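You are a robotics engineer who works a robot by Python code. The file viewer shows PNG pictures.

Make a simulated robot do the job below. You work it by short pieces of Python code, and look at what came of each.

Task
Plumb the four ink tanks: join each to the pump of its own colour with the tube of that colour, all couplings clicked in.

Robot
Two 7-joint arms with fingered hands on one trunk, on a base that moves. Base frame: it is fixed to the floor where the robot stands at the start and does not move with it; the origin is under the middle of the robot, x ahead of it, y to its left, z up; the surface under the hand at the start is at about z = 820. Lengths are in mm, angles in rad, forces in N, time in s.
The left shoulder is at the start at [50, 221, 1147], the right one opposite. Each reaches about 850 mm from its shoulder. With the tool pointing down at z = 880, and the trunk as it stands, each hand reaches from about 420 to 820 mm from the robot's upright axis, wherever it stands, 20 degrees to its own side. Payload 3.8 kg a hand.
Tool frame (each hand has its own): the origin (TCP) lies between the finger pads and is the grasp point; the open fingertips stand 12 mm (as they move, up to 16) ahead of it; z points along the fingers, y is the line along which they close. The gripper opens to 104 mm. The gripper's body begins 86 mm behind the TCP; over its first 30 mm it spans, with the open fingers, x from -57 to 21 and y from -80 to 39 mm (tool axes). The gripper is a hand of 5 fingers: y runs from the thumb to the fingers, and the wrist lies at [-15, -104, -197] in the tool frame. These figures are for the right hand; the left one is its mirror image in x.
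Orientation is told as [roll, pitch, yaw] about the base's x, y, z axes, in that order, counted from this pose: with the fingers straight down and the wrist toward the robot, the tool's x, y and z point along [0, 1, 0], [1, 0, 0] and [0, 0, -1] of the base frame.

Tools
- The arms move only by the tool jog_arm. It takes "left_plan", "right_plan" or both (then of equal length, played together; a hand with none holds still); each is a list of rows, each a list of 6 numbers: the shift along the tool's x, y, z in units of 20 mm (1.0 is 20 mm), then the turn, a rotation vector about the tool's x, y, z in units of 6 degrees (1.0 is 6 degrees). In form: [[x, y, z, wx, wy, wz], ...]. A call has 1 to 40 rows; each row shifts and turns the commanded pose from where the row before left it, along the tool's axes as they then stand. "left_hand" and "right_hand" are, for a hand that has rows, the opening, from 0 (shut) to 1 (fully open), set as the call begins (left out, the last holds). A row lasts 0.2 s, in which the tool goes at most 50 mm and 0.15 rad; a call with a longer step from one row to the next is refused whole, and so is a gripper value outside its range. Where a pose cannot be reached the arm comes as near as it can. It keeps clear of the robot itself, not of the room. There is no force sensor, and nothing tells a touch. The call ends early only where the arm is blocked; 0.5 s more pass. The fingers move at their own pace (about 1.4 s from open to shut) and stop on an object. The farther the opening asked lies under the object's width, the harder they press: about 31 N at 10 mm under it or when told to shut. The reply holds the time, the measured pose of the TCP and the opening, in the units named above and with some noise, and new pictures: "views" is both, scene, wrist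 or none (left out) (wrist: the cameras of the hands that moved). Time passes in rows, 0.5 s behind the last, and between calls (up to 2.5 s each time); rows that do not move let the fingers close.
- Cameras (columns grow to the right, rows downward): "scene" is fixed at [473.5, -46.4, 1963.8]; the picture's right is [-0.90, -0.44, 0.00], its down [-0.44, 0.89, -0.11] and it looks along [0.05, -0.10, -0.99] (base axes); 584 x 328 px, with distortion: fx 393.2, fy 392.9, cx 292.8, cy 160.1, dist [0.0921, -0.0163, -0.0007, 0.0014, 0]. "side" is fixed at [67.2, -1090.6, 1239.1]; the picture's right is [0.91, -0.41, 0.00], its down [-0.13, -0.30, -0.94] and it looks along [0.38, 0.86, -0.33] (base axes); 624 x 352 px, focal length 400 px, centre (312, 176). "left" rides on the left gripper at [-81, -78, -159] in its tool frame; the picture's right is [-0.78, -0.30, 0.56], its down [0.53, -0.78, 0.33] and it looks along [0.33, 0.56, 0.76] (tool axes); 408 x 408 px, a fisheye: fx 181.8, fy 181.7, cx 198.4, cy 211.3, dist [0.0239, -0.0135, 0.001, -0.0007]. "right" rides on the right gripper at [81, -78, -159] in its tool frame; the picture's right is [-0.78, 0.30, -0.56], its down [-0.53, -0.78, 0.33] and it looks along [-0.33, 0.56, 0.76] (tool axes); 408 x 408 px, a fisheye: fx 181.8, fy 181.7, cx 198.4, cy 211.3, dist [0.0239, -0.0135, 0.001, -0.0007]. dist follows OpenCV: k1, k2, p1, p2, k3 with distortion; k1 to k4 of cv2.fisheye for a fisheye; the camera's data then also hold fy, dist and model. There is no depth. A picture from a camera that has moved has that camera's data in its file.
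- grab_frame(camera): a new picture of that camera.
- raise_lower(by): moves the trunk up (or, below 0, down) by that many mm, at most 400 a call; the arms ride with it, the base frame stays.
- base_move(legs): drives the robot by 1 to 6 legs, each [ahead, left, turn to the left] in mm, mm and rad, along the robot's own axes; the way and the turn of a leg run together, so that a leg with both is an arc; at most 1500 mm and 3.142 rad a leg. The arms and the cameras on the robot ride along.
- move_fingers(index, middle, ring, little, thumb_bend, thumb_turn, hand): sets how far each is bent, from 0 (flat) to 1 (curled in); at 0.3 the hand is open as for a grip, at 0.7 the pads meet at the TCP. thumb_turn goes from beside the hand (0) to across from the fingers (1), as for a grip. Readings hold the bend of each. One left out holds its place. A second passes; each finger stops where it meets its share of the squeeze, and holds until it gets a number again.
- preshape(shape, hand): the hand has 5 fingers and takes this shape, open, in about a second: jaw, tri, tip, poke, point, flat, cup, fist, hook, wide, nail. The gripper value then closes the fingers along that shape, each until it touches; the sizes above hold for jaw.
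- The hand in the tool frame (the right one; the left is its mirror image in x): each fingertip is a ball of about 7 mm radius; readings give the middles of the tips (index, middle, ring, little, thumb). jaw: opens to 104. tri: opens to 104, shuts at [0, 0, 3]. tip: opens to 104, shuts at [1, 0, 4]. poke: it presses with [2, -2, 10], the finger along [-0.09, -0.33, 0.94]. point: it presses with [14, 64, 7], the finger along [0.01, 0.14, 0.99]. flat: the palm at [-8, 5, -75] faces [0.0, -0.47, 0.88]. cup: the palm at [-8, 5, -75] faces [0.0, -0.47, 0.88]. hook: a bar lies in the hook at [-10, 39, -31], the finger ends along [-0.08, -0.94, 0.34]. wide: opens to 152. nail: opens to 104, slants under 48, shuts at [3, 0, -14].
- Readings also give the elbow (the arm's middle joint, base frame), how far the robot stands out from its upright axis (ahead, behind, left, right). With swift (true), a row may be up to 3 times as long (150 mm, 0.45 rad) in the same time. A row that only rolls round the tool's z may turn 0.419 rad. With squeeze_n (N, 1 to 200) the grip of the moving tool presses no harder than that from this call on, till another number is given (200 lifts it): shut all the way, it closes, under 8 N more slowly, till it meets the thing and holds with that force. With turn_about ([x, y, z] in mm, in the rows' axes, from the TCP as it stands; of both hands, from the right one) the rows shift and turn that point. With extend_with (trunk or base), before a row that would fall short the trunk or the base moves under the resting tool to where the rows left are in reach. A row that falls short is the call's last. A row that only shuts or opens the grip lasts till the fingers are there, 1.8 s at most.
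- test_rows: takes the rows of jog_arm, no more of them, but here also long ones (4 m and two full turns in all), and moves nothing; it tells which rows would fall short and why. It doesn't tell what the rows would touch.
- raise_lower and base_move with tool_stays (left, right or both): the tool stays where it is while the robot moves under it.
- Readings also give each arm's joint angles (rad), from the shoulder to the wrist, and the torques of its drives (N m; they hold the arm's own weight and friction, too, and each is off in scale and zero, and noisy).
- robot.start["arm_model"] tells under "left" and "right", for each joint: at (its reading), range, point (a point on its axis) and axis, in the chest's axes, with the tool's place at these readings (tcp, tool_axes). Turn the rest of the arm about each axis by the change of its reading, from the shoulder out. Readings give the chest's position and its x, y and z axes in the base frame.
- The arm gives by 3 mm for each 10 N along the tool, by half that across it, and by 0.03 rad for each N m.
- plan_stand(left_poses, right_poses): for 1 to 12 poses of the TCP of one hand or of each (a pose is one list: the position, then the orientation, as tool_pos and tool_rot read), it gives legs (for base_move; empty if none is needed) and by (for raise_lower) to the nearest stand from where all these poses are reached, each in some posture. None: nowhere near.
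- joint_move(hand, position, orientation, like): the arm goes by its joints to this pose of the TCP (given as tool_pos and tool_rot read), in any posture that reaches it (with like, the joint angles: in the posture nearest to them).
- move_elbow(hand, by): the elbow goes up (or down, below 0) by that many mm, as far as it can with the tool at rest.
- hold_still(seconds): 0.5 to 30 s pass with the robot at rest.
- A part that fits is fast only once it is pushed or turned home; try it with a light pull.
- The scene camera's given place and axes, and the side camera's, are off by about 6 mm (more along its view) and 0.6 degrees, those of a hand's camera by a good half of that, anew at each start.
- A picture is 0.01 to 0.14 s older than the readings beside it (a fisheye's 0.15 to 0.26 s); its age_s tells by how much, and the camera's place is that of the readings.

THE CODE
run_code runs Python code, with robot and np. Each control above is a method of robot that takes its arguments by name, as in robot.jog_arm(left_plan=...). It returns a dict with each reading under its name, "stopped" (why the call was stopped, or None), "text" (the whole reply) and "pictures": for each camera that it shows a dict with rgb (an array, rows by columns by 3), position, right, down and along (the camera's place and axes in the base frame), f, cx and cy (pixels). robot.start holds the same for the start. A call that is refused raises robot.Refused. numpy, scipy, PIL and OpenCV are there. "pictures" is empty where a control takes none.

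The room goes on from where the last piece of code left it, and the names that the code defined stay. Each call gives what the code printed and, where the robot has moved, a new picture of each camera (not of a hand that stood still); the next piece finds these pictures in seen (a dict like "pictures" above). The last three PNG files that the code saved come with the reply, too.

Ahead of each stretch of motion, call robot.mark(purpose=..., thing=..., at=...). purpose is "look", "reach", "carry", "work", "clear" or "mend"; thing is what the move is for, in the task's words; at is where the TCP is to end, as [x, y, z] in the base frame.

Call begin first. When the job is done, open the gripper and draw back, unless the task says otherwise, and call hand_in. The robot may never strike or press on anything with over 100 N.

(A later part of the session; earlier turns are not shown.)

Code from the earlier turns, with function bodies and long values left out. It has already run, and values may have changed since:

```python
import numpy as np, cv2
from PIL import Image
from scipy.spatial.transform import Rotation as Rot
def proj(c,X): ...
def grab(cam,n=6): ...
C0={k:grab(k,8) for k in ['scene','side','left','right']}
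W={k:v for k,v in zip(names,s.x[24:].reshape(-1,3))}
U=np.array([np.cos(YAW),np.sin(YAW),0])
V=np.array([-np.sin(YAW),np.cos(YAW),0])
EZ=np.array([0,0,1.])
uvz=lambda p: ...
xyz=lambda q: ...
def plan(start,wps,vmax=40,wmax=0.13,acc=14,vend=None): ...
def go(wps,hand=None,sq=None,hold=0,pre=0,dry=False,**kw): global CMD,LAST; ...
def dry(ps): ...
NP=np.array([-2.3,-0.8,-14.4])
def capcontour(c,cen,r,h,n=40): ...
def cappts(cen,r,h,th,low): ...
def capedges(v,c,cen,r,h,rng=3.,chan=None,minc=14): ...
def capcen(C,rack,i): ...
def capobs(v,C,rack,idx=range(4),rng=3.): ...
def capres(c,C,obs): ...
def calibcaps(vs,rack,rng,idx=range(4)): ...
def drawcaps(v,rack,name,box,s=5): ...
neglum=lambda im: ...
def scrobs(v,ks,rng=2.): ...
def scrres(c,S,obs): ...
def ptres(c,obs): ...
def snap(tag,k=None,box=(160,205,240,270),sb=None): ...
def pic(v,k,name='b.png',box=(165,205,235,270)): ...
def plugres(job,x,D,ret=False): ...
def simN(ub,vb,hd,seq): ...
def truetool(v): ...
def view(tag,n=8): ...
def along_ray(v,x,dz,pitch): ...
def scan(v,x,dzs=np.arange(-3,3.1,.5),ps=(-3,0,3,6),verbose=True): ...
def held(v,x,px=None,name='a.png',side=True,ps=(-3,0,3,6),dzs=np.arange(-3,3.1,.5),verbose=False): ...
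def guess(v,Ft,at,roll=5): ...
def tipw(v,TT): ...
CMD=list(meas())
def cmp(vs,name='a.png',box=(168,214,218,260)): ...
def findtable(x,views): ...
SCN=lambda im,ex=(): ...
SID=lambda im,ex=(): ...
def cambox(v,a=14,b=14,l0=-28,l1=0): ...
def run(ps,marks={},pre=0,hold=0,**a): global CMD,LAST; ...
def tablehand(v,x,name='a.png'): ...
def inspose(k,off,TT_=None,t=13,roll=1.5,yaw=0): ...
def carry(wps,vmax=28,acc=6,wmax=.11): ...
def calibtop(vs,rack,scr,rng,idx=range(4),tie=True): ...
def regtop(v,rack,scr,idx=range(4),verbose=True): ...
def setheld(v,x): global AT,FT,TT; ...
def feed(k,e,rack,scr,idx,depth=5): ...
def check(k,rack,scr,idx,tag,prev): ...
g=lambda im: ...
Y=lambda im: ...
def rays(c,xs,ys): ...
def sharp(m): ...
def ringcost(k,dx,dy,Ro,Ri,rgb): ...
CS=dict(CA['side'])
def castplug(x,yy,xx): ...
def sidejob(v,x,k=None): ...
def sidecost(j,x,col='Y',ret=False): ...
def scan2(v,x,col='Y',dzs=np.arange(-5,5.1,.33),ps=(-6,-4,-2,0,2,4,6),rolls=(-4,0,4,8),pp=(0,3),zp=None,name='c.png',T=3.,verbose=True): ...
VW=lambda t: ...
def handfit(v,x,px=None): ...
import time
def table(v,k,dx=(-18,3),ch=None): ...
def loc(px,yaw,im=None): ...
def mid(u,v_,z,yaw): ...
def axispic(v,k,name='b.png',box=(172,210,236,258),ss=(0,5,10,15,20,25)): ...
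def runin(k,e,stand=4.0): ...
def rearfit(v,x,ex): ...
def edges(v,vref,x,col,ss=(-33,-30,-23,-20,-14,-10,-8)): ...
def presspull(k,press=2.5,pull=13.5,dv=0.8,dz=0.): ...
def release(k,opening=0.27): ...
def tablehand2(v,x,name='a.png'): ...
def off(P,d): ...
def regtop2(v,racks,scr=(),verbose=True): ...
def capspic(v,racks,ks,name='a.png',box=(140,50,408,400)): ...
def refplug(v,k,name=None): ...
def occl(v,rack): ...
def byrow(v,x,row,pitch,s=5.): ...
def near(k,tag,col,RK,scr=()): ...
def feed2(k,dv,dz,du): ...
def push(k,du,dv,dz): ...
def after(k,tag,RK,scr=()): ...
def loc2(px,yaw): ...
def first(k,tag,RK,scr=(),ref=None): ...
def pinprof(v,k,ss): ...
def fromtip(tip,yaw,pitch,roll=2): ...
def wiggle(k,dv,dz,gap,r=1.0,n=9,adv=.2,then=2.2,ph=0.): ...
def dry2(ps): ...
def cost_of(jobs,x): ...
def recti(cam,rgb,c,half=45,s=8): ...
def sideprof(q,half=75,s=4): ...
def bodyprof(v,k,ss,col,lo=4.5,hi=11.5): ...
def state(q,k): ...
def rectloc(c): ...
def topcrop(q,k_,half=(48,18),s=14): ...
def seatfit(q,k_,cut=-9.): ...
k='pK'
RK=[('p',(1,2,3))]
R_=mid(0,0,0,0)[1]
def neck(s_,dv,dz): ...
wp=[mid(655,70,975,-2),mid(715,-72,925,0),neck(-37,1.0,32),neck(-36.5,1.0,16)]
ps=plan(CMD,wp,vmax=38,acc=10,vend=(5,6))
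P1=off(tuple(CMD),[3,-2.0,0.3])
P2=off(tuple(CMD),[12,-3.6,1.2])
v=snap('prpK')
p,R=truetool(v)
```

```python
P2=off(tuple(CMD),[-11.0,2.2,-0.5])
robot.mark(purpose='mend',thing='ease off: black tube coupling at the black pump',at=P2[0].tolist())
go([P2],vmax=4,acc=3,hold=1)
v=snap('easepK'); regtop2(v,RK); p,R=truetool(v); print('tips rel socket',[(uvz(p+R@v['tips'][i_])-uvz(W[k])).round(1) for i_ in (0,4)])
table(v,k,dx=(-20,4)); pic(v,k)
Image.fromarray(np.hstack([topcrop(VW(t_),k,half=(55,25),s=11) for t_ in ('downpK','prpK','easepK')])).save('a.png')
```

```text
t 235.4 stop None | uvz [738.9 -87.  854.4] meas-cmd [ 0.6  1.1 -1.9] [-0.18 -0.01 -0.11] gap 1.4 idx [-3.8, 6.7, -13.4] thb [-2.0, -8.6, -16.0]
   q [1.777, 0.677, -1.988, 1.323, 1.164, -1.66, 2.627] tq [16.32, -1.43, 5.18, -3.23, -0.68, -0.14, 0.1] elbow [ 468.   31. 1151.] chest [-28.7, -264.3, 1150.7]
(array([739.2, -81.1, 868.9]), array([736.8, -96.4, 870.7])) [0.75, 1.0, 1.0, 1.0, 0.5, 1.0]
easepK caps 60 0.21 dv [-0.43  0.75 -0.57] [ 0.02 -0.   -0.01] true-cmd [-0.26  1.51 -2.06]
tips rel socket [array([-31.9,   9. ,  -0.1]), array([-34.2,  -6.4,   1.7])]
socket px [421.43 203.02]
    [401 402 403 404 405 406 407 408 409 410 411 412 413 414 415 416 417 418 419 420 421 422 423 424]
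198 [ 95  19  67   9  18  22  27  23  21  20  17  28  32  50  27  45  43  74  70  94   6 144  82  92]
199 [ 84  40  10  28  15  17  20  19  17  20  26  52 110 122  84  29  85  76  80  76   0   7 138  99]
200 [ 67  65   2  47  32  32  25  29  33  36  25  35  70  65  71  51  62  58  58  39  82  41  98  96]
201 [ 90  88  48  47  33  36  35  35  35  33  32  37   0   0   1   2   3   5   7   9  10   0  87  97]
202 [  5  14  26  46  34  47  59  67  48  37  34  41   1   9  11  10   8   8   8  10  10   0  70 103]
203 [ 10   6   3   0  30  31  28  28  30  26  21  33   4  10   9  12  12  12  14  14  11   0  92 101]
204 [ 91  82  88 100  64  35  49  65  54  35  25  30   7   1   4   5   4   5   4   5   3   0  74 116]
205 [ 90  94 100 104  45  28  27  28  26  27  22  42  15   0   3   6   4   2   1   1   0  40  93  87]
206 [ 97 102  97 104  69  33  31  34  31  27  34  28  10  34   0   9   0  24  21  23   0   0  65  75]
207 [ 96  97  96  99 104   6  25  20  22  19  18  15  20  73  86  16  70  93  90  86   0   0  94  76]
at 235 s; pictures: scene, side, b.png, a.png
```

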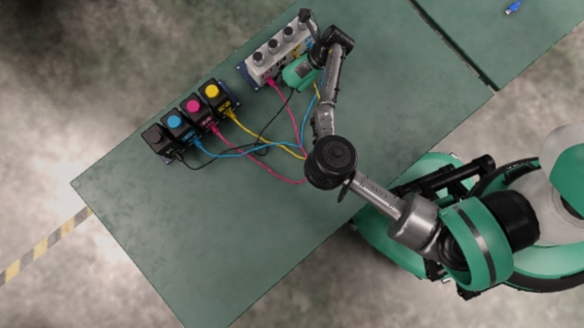

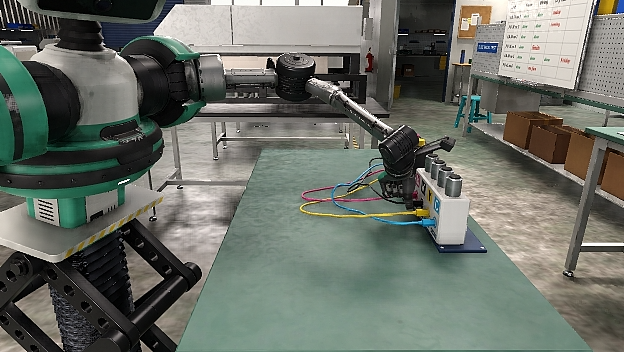

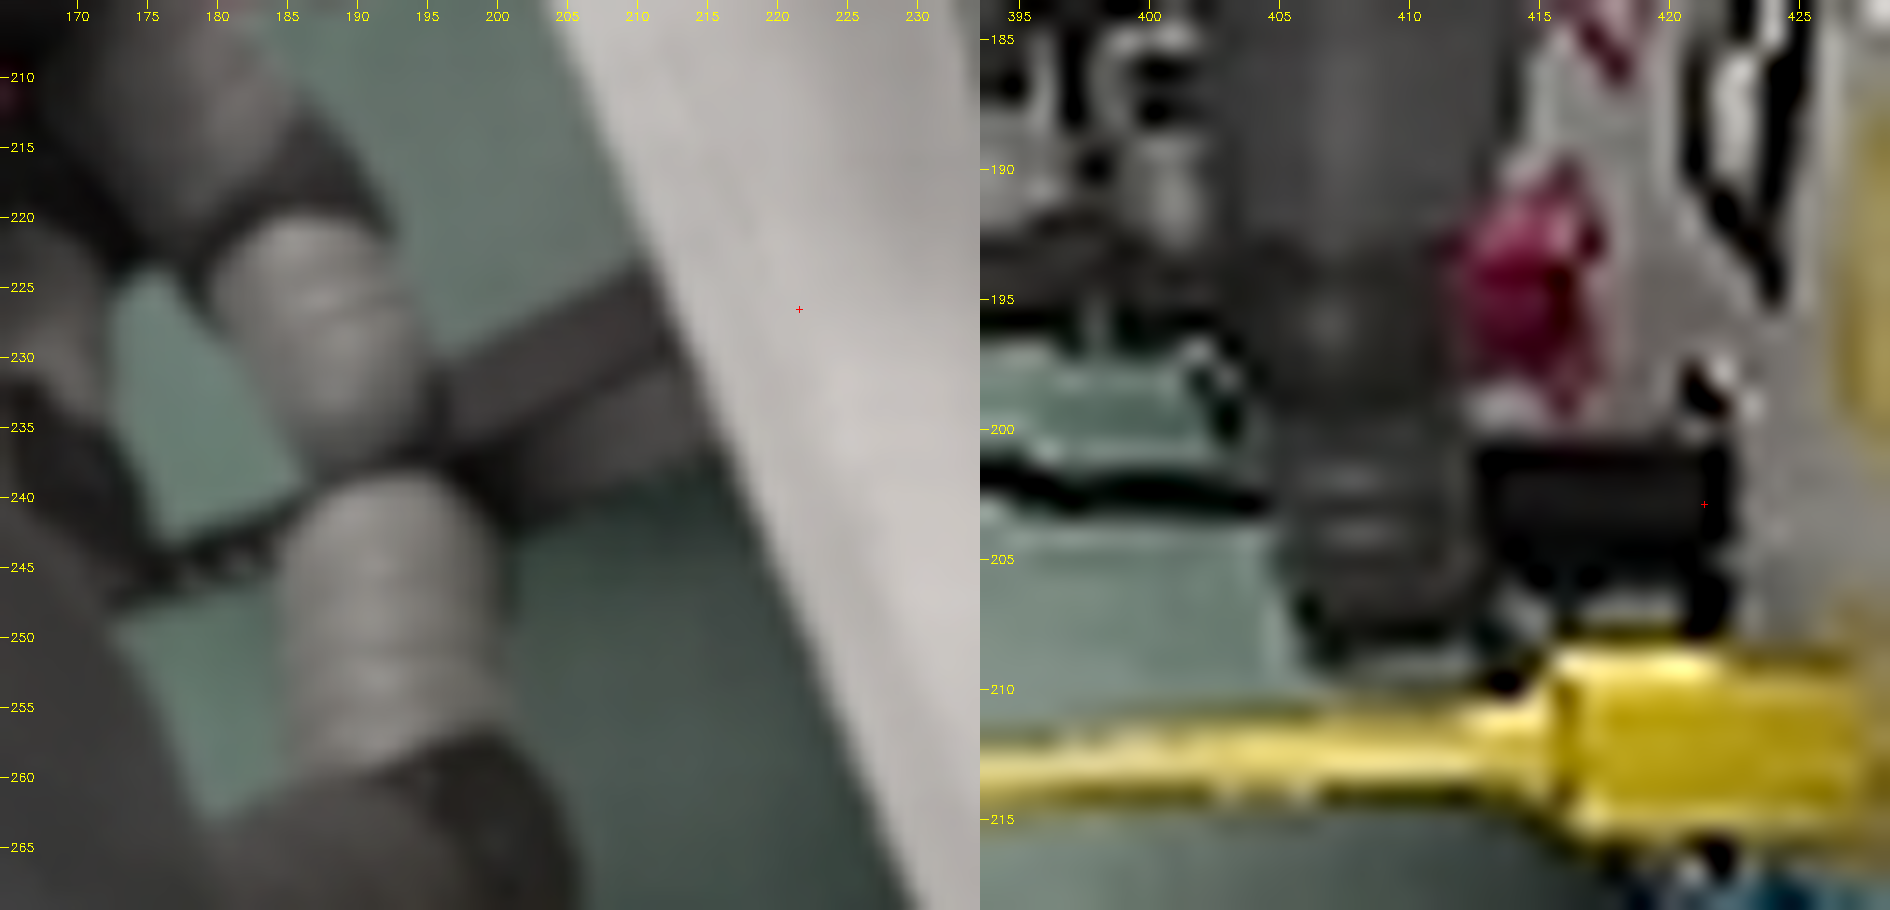

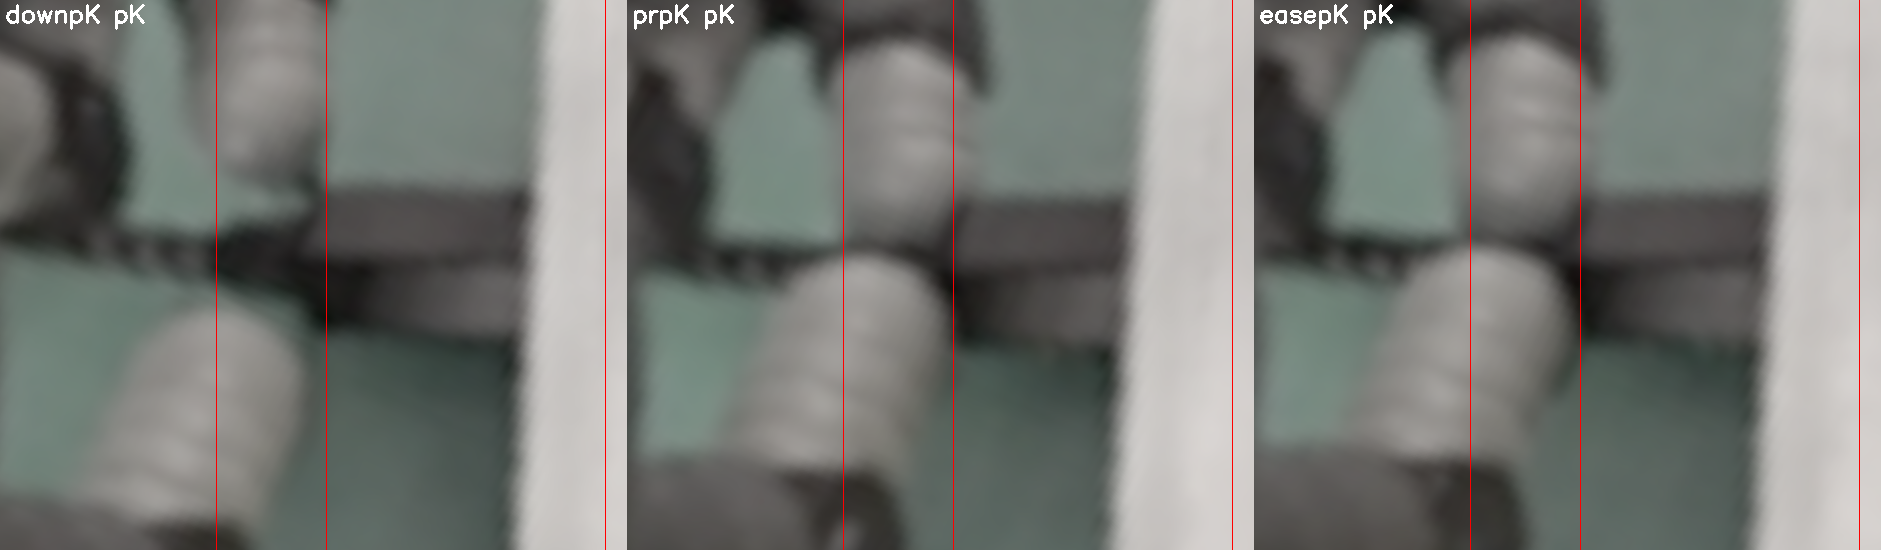

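```python
P2=off(tuple(CMD),[-6.0,1.0,-0.3])
robot.mark(purpose='work',thing='light pull: black tube coupling at the black pump',at=P2[0].tolist())
go([P2],vmax=3,acc=3,hold=1)
s1=grab('side',2); table({'sd':s1},k,dx=(-12,4))
v=snap('pull2pK'); regtop2(v,RK); p,R=truetool(v); print('tips rel socket',[(uvz(p+R@v['tips'][i_])-uvz(W[k])).round(1) for i_ in (0,4)])
table(v,k,dx=(-20,4)); pic(v,k)
Image.fromarray(np.hstack([topcrop(VW(t_),k,half=(55,25),s=11) for t_ in ('downpK','easepK','pull2pK')])).save('a.png')
```

```text
t 236.3 stop None | uvz [737.3 -86.4 852.8] meas-cmd [ 5.   0.7 -3.2] [-0.3  -0.18 -0.06] gap 1.0 idx [-3.8, 6.7, -13.4] thb [-2.7, -9.0, -16.5]
   q [1.778, 0.689, -1.986, 1.346, 1.161, -1.665, 2.637] tq [12.42, -2.53, 3.92, -1.07, 1.01, -1.35, -0.05] elbow [ 463.   33. 1151.] chest [-25.7, -264.9, 1151.9]
socket px [421.43 203.02]
    [409 410 411 412 413 414 415 416 417 418 419 420 421 422 423 424]
198 [ 24  21  51  53  54  51  34  57  50  85  80 106   9 155  96  95]
199 [ 18  37  91 144 133 126  96  31  86  89  93  93   0  25 148  97]
200 [ 46  36  51  67  64  66  67  42  55  50  51  23  99  38 101  95]
201 [ 37  35  55   0   9   8  12  12  15  11  16  11   4  48  80 100]
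202 [ 49  38  44  16   4  10  10   9  10  10  11  15   0  64  55 101]
203 [ 34  25  35  43   2   9  11  12  13  14  16  16   1  32  75  95]
204 [ 50  31  31  18   0   5   6   7   8   8   8   7   0  69  56 103]
205 [ 29  27  27  28   2   7  10   7   6   5   3   2   0  67  68  79]
206 [ 33  27  32  27   0   0   0  12   0  24  20  20  23  14  63  79]
207 [ 20  18  16  12  38  63  87  19  72  93  91  91   0   0  95  82]
(array([737.9, -80.4, 867.5]), array([736.1, -96.2, 869.9])) [0.76, 1.0, 1.0, 1.0, 0.5, 1.0]
pull2pK caps 60 0.22 dv [-1.03  0.58 -0.07] [ 0.02  0.   -0.01] true-cmd [ 3.89  1.01 -2.66]
tips rel socket [array([-33.7,   9.5,  -1. ]), array([-35.6,  -6.3,   1.4])]
socket px [421.43 203.02]
    [401 402 403 404 405 406 407 408 409 410 411 412 413 414 415 416 417 418 419 420 421 422 423 424]
198 [ 61  22  15  19  23  29  27  25  23  20  51  53  55  52  34  57  50  84  80 106   8 154  96  95]
199 [ 71  20  31  14  17  22  22  17  18  36  90 144 134 126  95  31  85  89  92  92   0  25 148  96]
200 [ 81   4  28  34  24  24  23  30  44  35  50  67  63  66  65  43  55  51  51  23  99  37 100  95]
201 [ 80  40  20  33  35  38  40  38  36  35  55   0   8   8  12  11  14  11  16  11   5  48  78  99]
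202 [ 57  72  67  31  42  39  37  38  47  37  44  18   4   9   9   9  10  10  11  13   0  63  55  99]
203 [ 30  21  16  34  30  33  36  33  33  24  34  43   2  10  11  14  12  14  15  16   1  31  74  93]
204 [ 58  61  80  40  31  32  34  33  50  30  30  17   0   4   5   6   7   7   7   8   0  70  56 103]
205 [ 99 110 105 103  19  35  33  30  28  25  26  28   1   5   9   7   6   4   3   2   0  67  68  78]
206 [105 104 102 118  35  32  31  30  33  26  32  27   0   0   0  10   0  22  20  21  21  13  62  79]
207 [104 103 103 120   2  31  28  24  19  18  16  11  37  63  86  18  70  94  91  90   0   0  95  82]
at 236 s; pictures: scene, side, b.png, a.png
```

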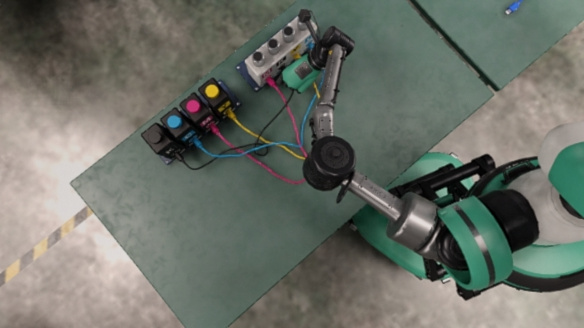

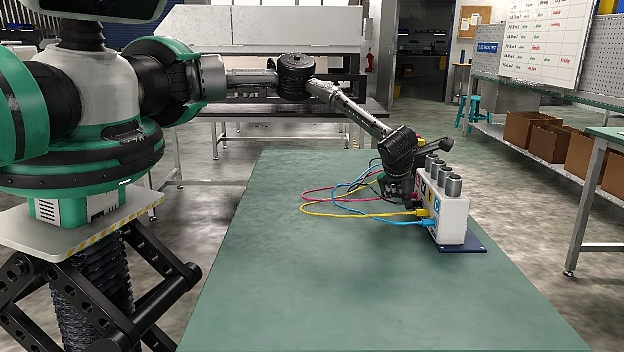

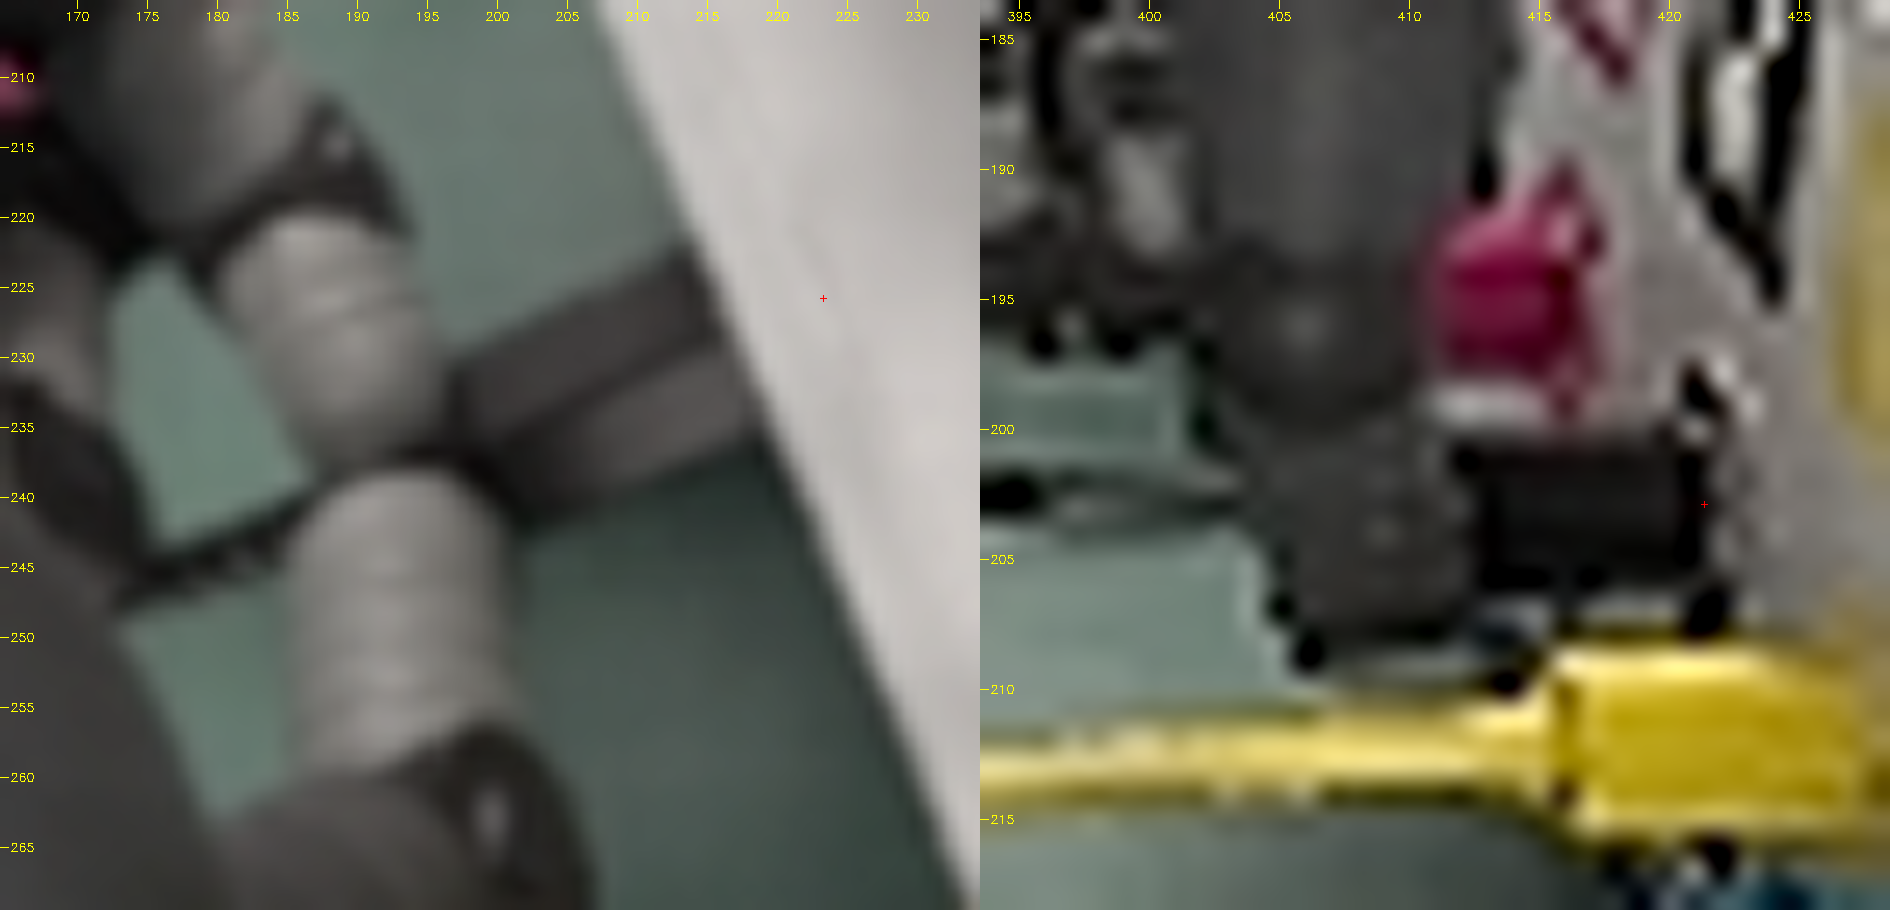

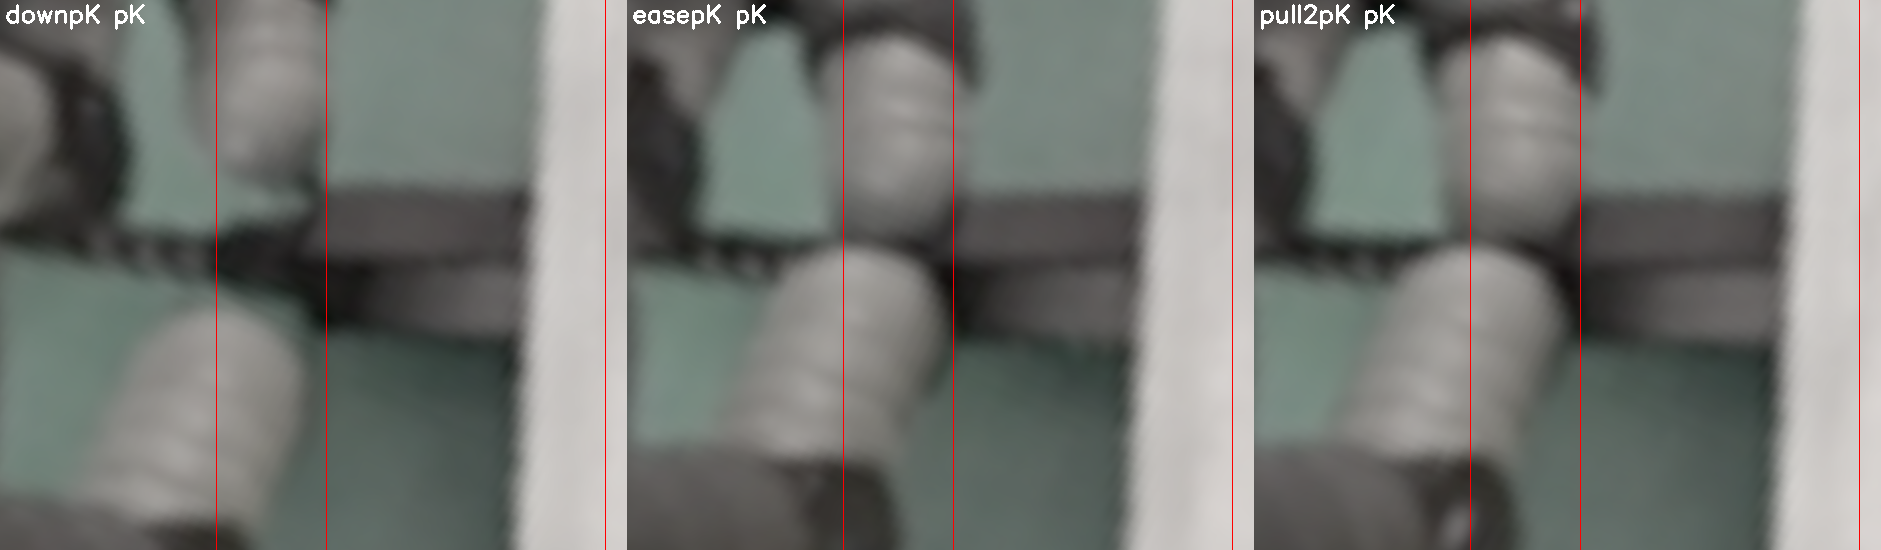

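```python
c0=CMD[0].copy(); R_=CMD[1].copy()
A=(c0+xyz([14.5,-2.8,1.0]),R_); Bk=(c0+xyz([5.5,-1.0,0.5]),R_)
robot.mark(purpose='mend',thing='press home: black tube coupling at the black pump',at=Bk[0].tolist())
ps=plan(CMD,[A],vmax=4,acc=3)+[A]+plan(A,[Bk],vmax=4,acc=3)[1:]
run(ps,hold=1)
table({'sd':grab('side',3)},k,dx=(-12,4))
c0=CMD[0].copy(); wp=[(c0+xyz([-2,0.6,9]),R_),(c0+xyz([-5,1,28]),R_)]
robot.mark(purpose='clear',thing='black tube at the black pump',at=wp[-1][0].tolist())
go(wp,hand=0.14,sq=200,pre=2,vmax=14,acc=7,hold=1)
v=snap('relpK'); regtop2(v,RK); table(v,k,dx=(-20,4)); pic(v,k)
Image.fromarray(np.vstack([np.hstack([topcrop(VW(t_),k_,half=(42,16),s=11) for k_ in ('pC','pY','pK','pM')]) for t_ in ('hovpK','relpK')])).save('a.png')
```

```text
t 238.6 stop None | uvz [738.6 -87.7 854.3] meas-cmd [ 0.7  0.4 -2.2] [-0.3  -0.18 -0.06] gap 1.0 idx [-3.8, 6.7, -13.4] thb [-1.8, -8.2, -15.4]
   q [1.77, 0.682, -1.976, 1.325, 1.157, -1.667, 2.627] tq [15.59, -1.07, 5.33, -2.38, -0.52, -0.09, 0.21] elbow [ 467.   32. 1148.] chest [-27.8, -265.5, 1151.1]
socket px [421.43 203.02]
    [409 410 411 412 413 414 415 416 417 418 419 420 421 422 423 424]
198 [ 27  22  42  50  28  50  27  48  45  75  70  96   7 148  86  96]
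199 [ 21  41  41  58 106 119  85  30  86  77  80  82   0   0 142 101]
200 [ 41  43  35  56  76  71  73  57  61  55  57  25  79  46 101  99]
201 [ 40  40  32  53   0   8   7  12  11   6   8   6   8   0  90 103]
202 [ 47  43  39  44   2  11  12  11   9   7   9  13   7   0  70 109]
203 [ 37  28  36  34   3  12  14  13  14  13  12  13  10   0  96 104]
204 [ 51  33  26  30  14   2   4   5   6   5   7   6   0   0  75 116]
205 [ 30  27  22  42  15   0   2   3   2   1   1   1   0  63  88 101]
206 [ 32  31  30  25   9  33   0   8   0  23  20  23   0   0  74  96]
207 [ 20  18  16  13  36  78  89  18  74  95  92  88   0   0 107  87]
t 241.0 stop None | uvz [731.9 -86.4 882.6] meas-cmd [-1.   0.7 -1.9] [-0.3  -0.01 -0.17] gap 16.1 idx [-2.7, 14.2, -13.5] thb [-2.1, -14.7, -15.0]
   q [1.834, 0.714, -1.981, 1.389, 1.18, -1.71, 2.621] tq [14.45, -1.48, 5.27, -3.7, -0.57, -0.47, 0.16] elbow [ 462.   40. 1162.] chest [-28.0, -265.5, 1151.5]
(array([731.7, -72.8, 896.5]), array([ 730.7, -101.7,  897.2])) [0.73, 0.93, 0.95, 0.96, 0.5, 1.0]
relpK caps 71 0.25 dv [-0.63  1.18 -0.31] [ 0.03 -0.   -0.02] true-cmd [-1.36  1.78 -2.35]
socket px [421.43 203.02]
    [401 402 403 404 405 406 407 408 409 410 411 412 413 414 415 416 417 418 419 420 421 422 423 424]
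198 [ 72  71  73  72  34  19  13  17  15  22  24  29  38  61  47  69  65 132 116 132  10 171 111 120]
199 [ 70  66  69  72  42  33  43  51  50  46  43  42 107 127 101  38  90 142 138 128   0   0 166 119]
200 [ 64  61  65  66  69  53  48  48  36  39  79  34  67  64  71  47  71  62  65  19 107  67 120 115]
201 [ 77  70  64  64  66  45  44  40  58  61   1  16  15  11  12   9   7   5   4   3   0   0 101 117]
202 [ 47  61  75  91  74  63  86  66 109  69   0  16  16  15  14  13  12  10  11  13   8   0  80 125]
203 [ 20  19  17  12  14  17   3  43  38  38   0  18  21  16  16  13  14  14  14  11  11   0 106 122]
204 [ 84  75  75  63  60  44  15  15   0   0  13  12  10   9   9   8   8   8   8   7   1   0  86 127]
205 [ 91  94  85  81  84  83  91  86  87  61   0   6   9   8   8   8   7   5   3   3   0  39 112  99]
206 [ 99 102  96  93  90  91  84  79  74  75  34   7   1  36   3  14   1  24  21  25   0   0  77  93]
207 [ 99  97  95  91  87  89  82  76  72  69  83   7  65  54  79  23  69  90  86  91   0   0 100  84]
at 241 s; pictures: scene, left, side, b.png, a.png
```

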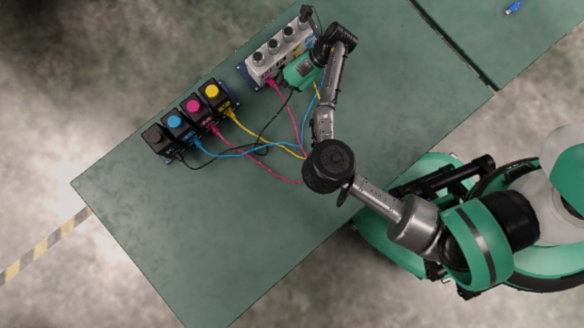

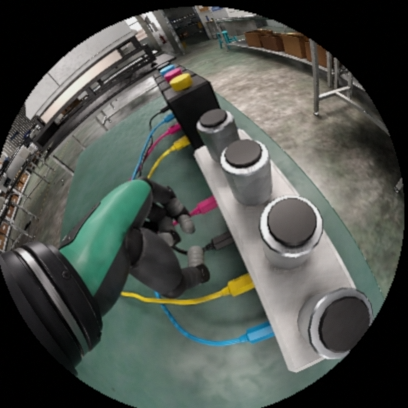

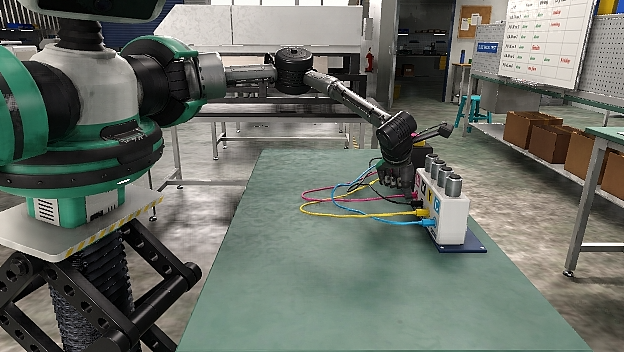

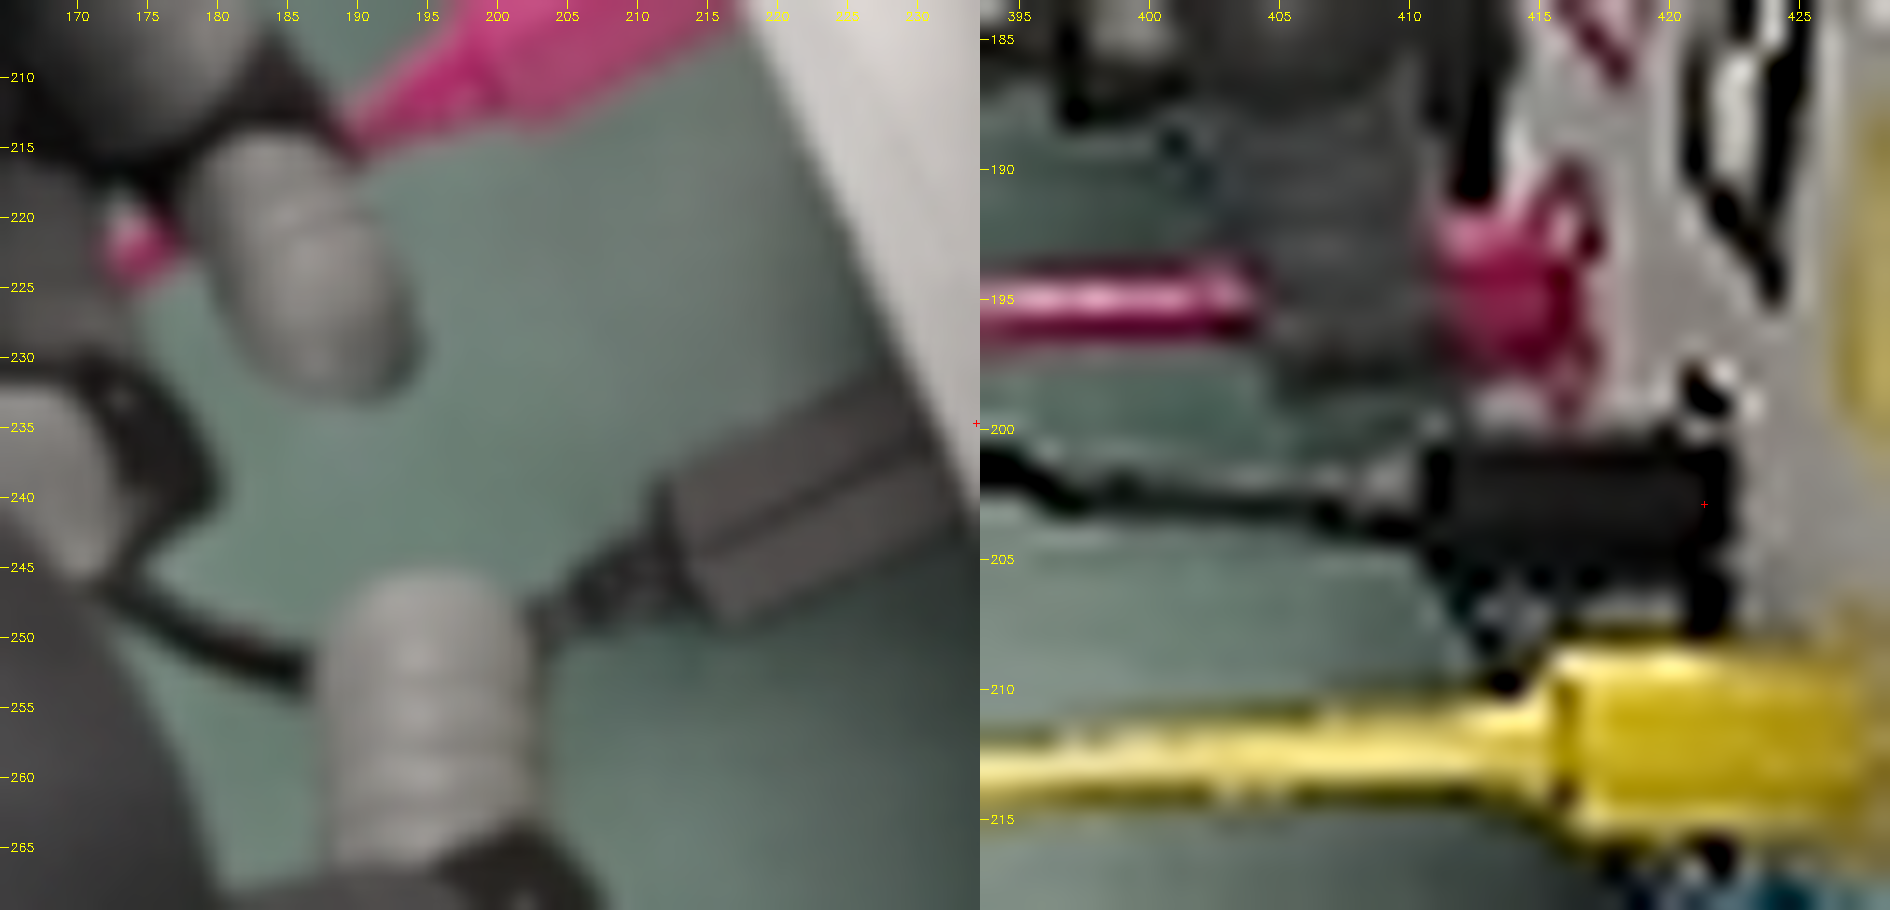

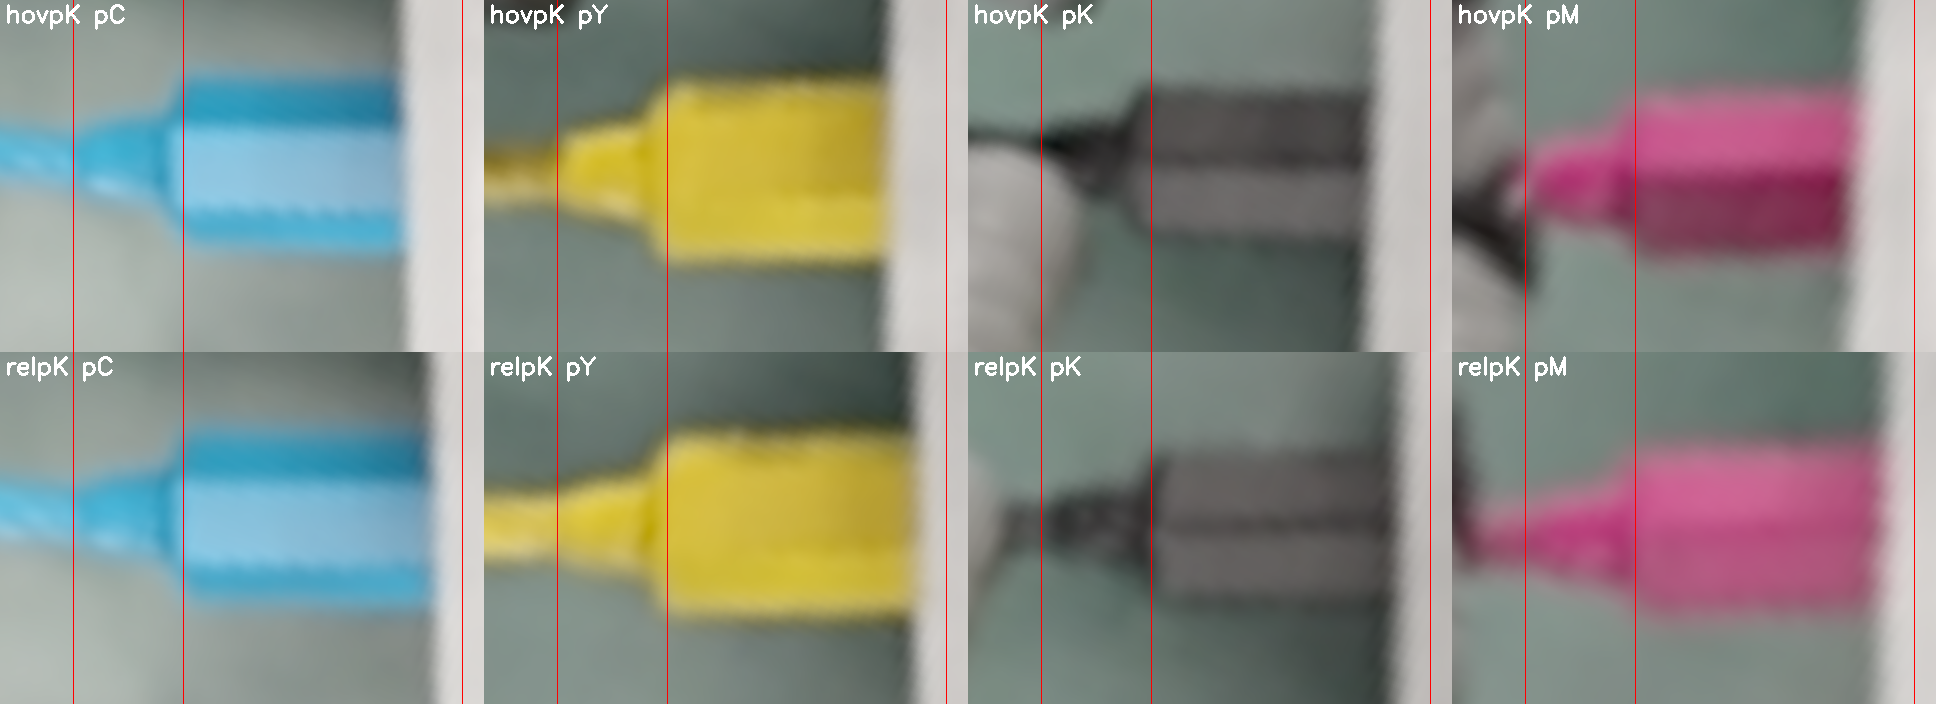

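```python
t0=time.time()
for t_,ks in (('relpK',('pC','pY','pK','pM')),('hovpK',('pK',))):
    for k_ in ks:
        b_=seatfit(VW(t_),k_); print(t_,k_,'du %.2f dv %.2f yaw %.1f roll %.0f'%tuple(b_[1]),'cost %.1f'%b_[0],'%.0fs'%(time.time()-t0))
def scrop(rgb,k_,name):
    s_=proj(CS,W[k_]); x0=int(round(s_[0]))-17; y0=int(round(s_[1]))-6
    I=rgb[y0:y0+13,x0:x0+22].astype(float); I=(np.clip(I/255,0,1)**0.65*255).astype(np.uint8); I=cv2.resize(I,None,fx=20,fy=20,interpolation=cv2.INTER_NEAREST)
    for d_ in (0,-25.3):
        for a_ in np.arange(0,6.3,.2):
            q_=proj(CS,W[k_]+d_*U+8.0*(np.cos(a_)*V+np.sin(a_)*EZ)); cv2.circle(I,(int((q_[0]-x0+.5)*20),int((q_[1]-y0+.5)*20)),1,(255,0,0),-1)
    cv2.putText(I,name,(5,20),0,.7,(255,255,255),2); return I
rows_=[]
for k_,a_,b_ in (('pC','inpC','pullpC'),('tC','intC','pulltC'),('tK','tKp3','pulltK'),('pM','inpM','pullpM'),('tM','in3tM','pulltM')):
    rows_.append(np.hstack([scrop(C0['side']['rgb'],k_,'empty'),scrop(VW(a_)['sd']['rgb'],k_,a_),scrop(VW(b_)['sd']['rgb'],k_,b_),scrop(VW('final')['sd']['rgb'],k_,'final')]))
Image.fromarray(np.vstack(rows_)).save('a.png')
```

```text
relpK pC du 0.81 dv 0.23 yaw -1.8 roll -0 cost 96684.5 21s
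relpK pY du 0.28 dv 0.25 yaw -0.4 roll -5 cost 92846.7 41s
relpK pK du 1.91 dv -0.39 yaw -2.4 roll -1 cost 36358.8 61s
relpK pM du 1.00 dv -0.10 yaw -0.6 roll 6 cost 29827.6 78s
hovpK pK du -0.03 dv 1.37 yaw -2.4 roll 3 cost 52326.5 103s
at 241 s; pictures: a.png
```

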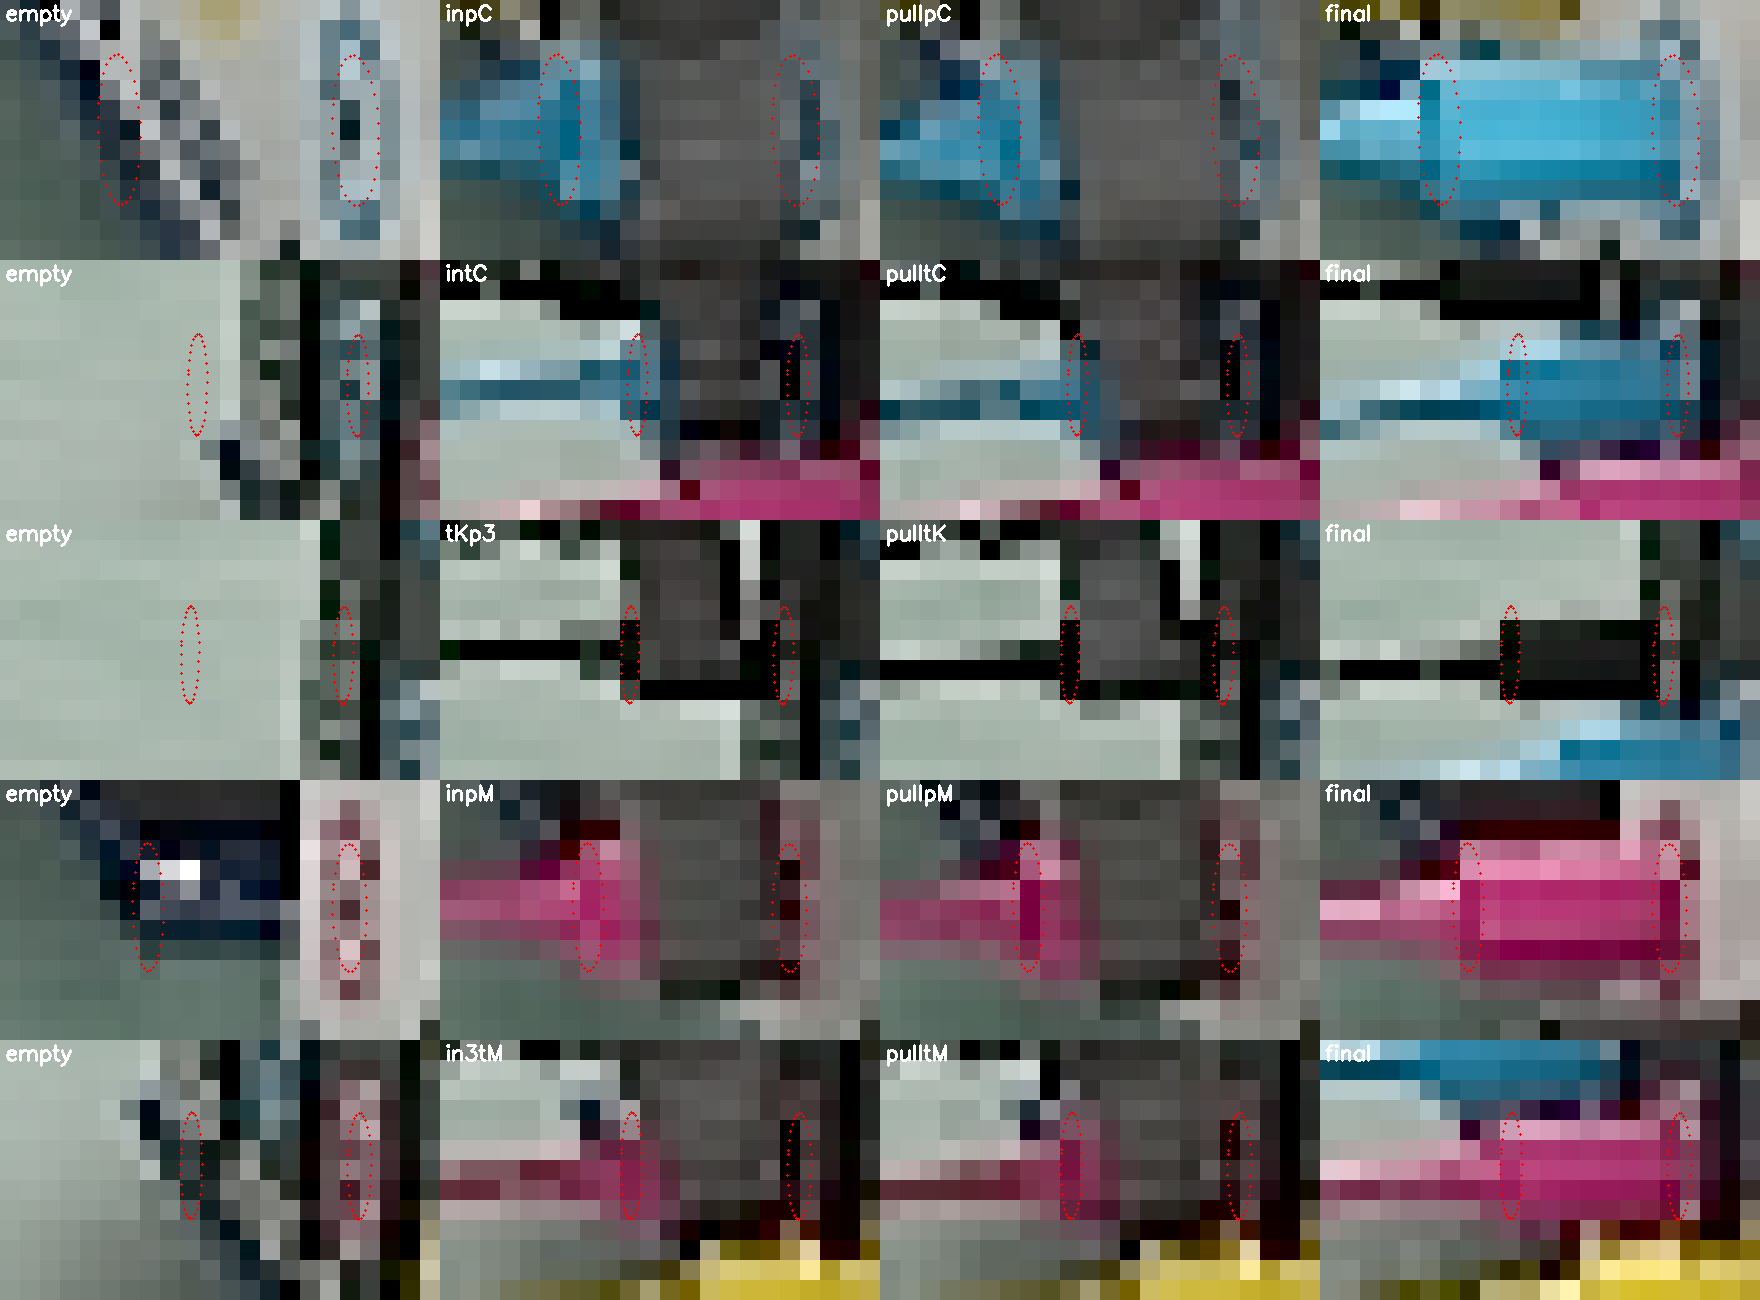

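```python
k='pY'; RK=[('p',(0,1,2,3))]; R_=mid(0,0,0,0)[1]
def neck(k_,s_,dv,dz): return (W[k_]+xyz([s_,dv,dz])-R_@NP,R_)
wp=[neck(k,-38,14,29),neck(k,-37,-0.7,15),neck(k,-36.4,-0.9,0.9)]
robot.mark(purpose='mend',thing='yellow tube coupling at the yellow pump',at=wp[-1][0].tolist())
go(wp,vmax=18,acc=7,vend=(4,5),hold=1)
v=snap('downpY'); regtop2(v,RK)
def tipsrel(v,k):
    p,R=truetool(v); print('tips rel socket',[(uvz(p+R@v['tips'][i_])-uvz(W[k])).round(1) for i_ in (0,4)])
tipsrel(v,k); pic(v,k)
```

```text
t 243.1 stop None | uvz [ 734.9 -141.3  852.8] meas-cmd [-0.4 -0.1 -2.1] [-0.18 -0.01 -0.17] gap 16.1 idx [-2.7, 14.2, -13.5] thb [-2.1, -14.7, -15.0]
   q [1.744, 0.531, -1.967, 1.223, 1.199, -1.691, 2.663] tq [16.36, 0.29, 4.75, -3.02, -0.65, -0.49, 0.24] elbow [ 476.  -13. 1144.] chest [-28.3, -263.9, 1153.7]
(array([ 734.7, -127.7,  866.4]), array([ 733.7, -156.6,  867.1])) [0.73, 0.93, 0.95, 0.96, 0.5, 1.0]
downpY caps 81 0.2 dv [0.21 1.06 0.43] [ 0.05 -0.01 -0.02] true-cmd [ 0.02  0.83 -2.05]
tips rel socket [array([-35.7,  15. ,  -1.6]), array([-36.8, -14. ,  -0.9])]
at 243 s; pictures: scene, left, side, b.png
```

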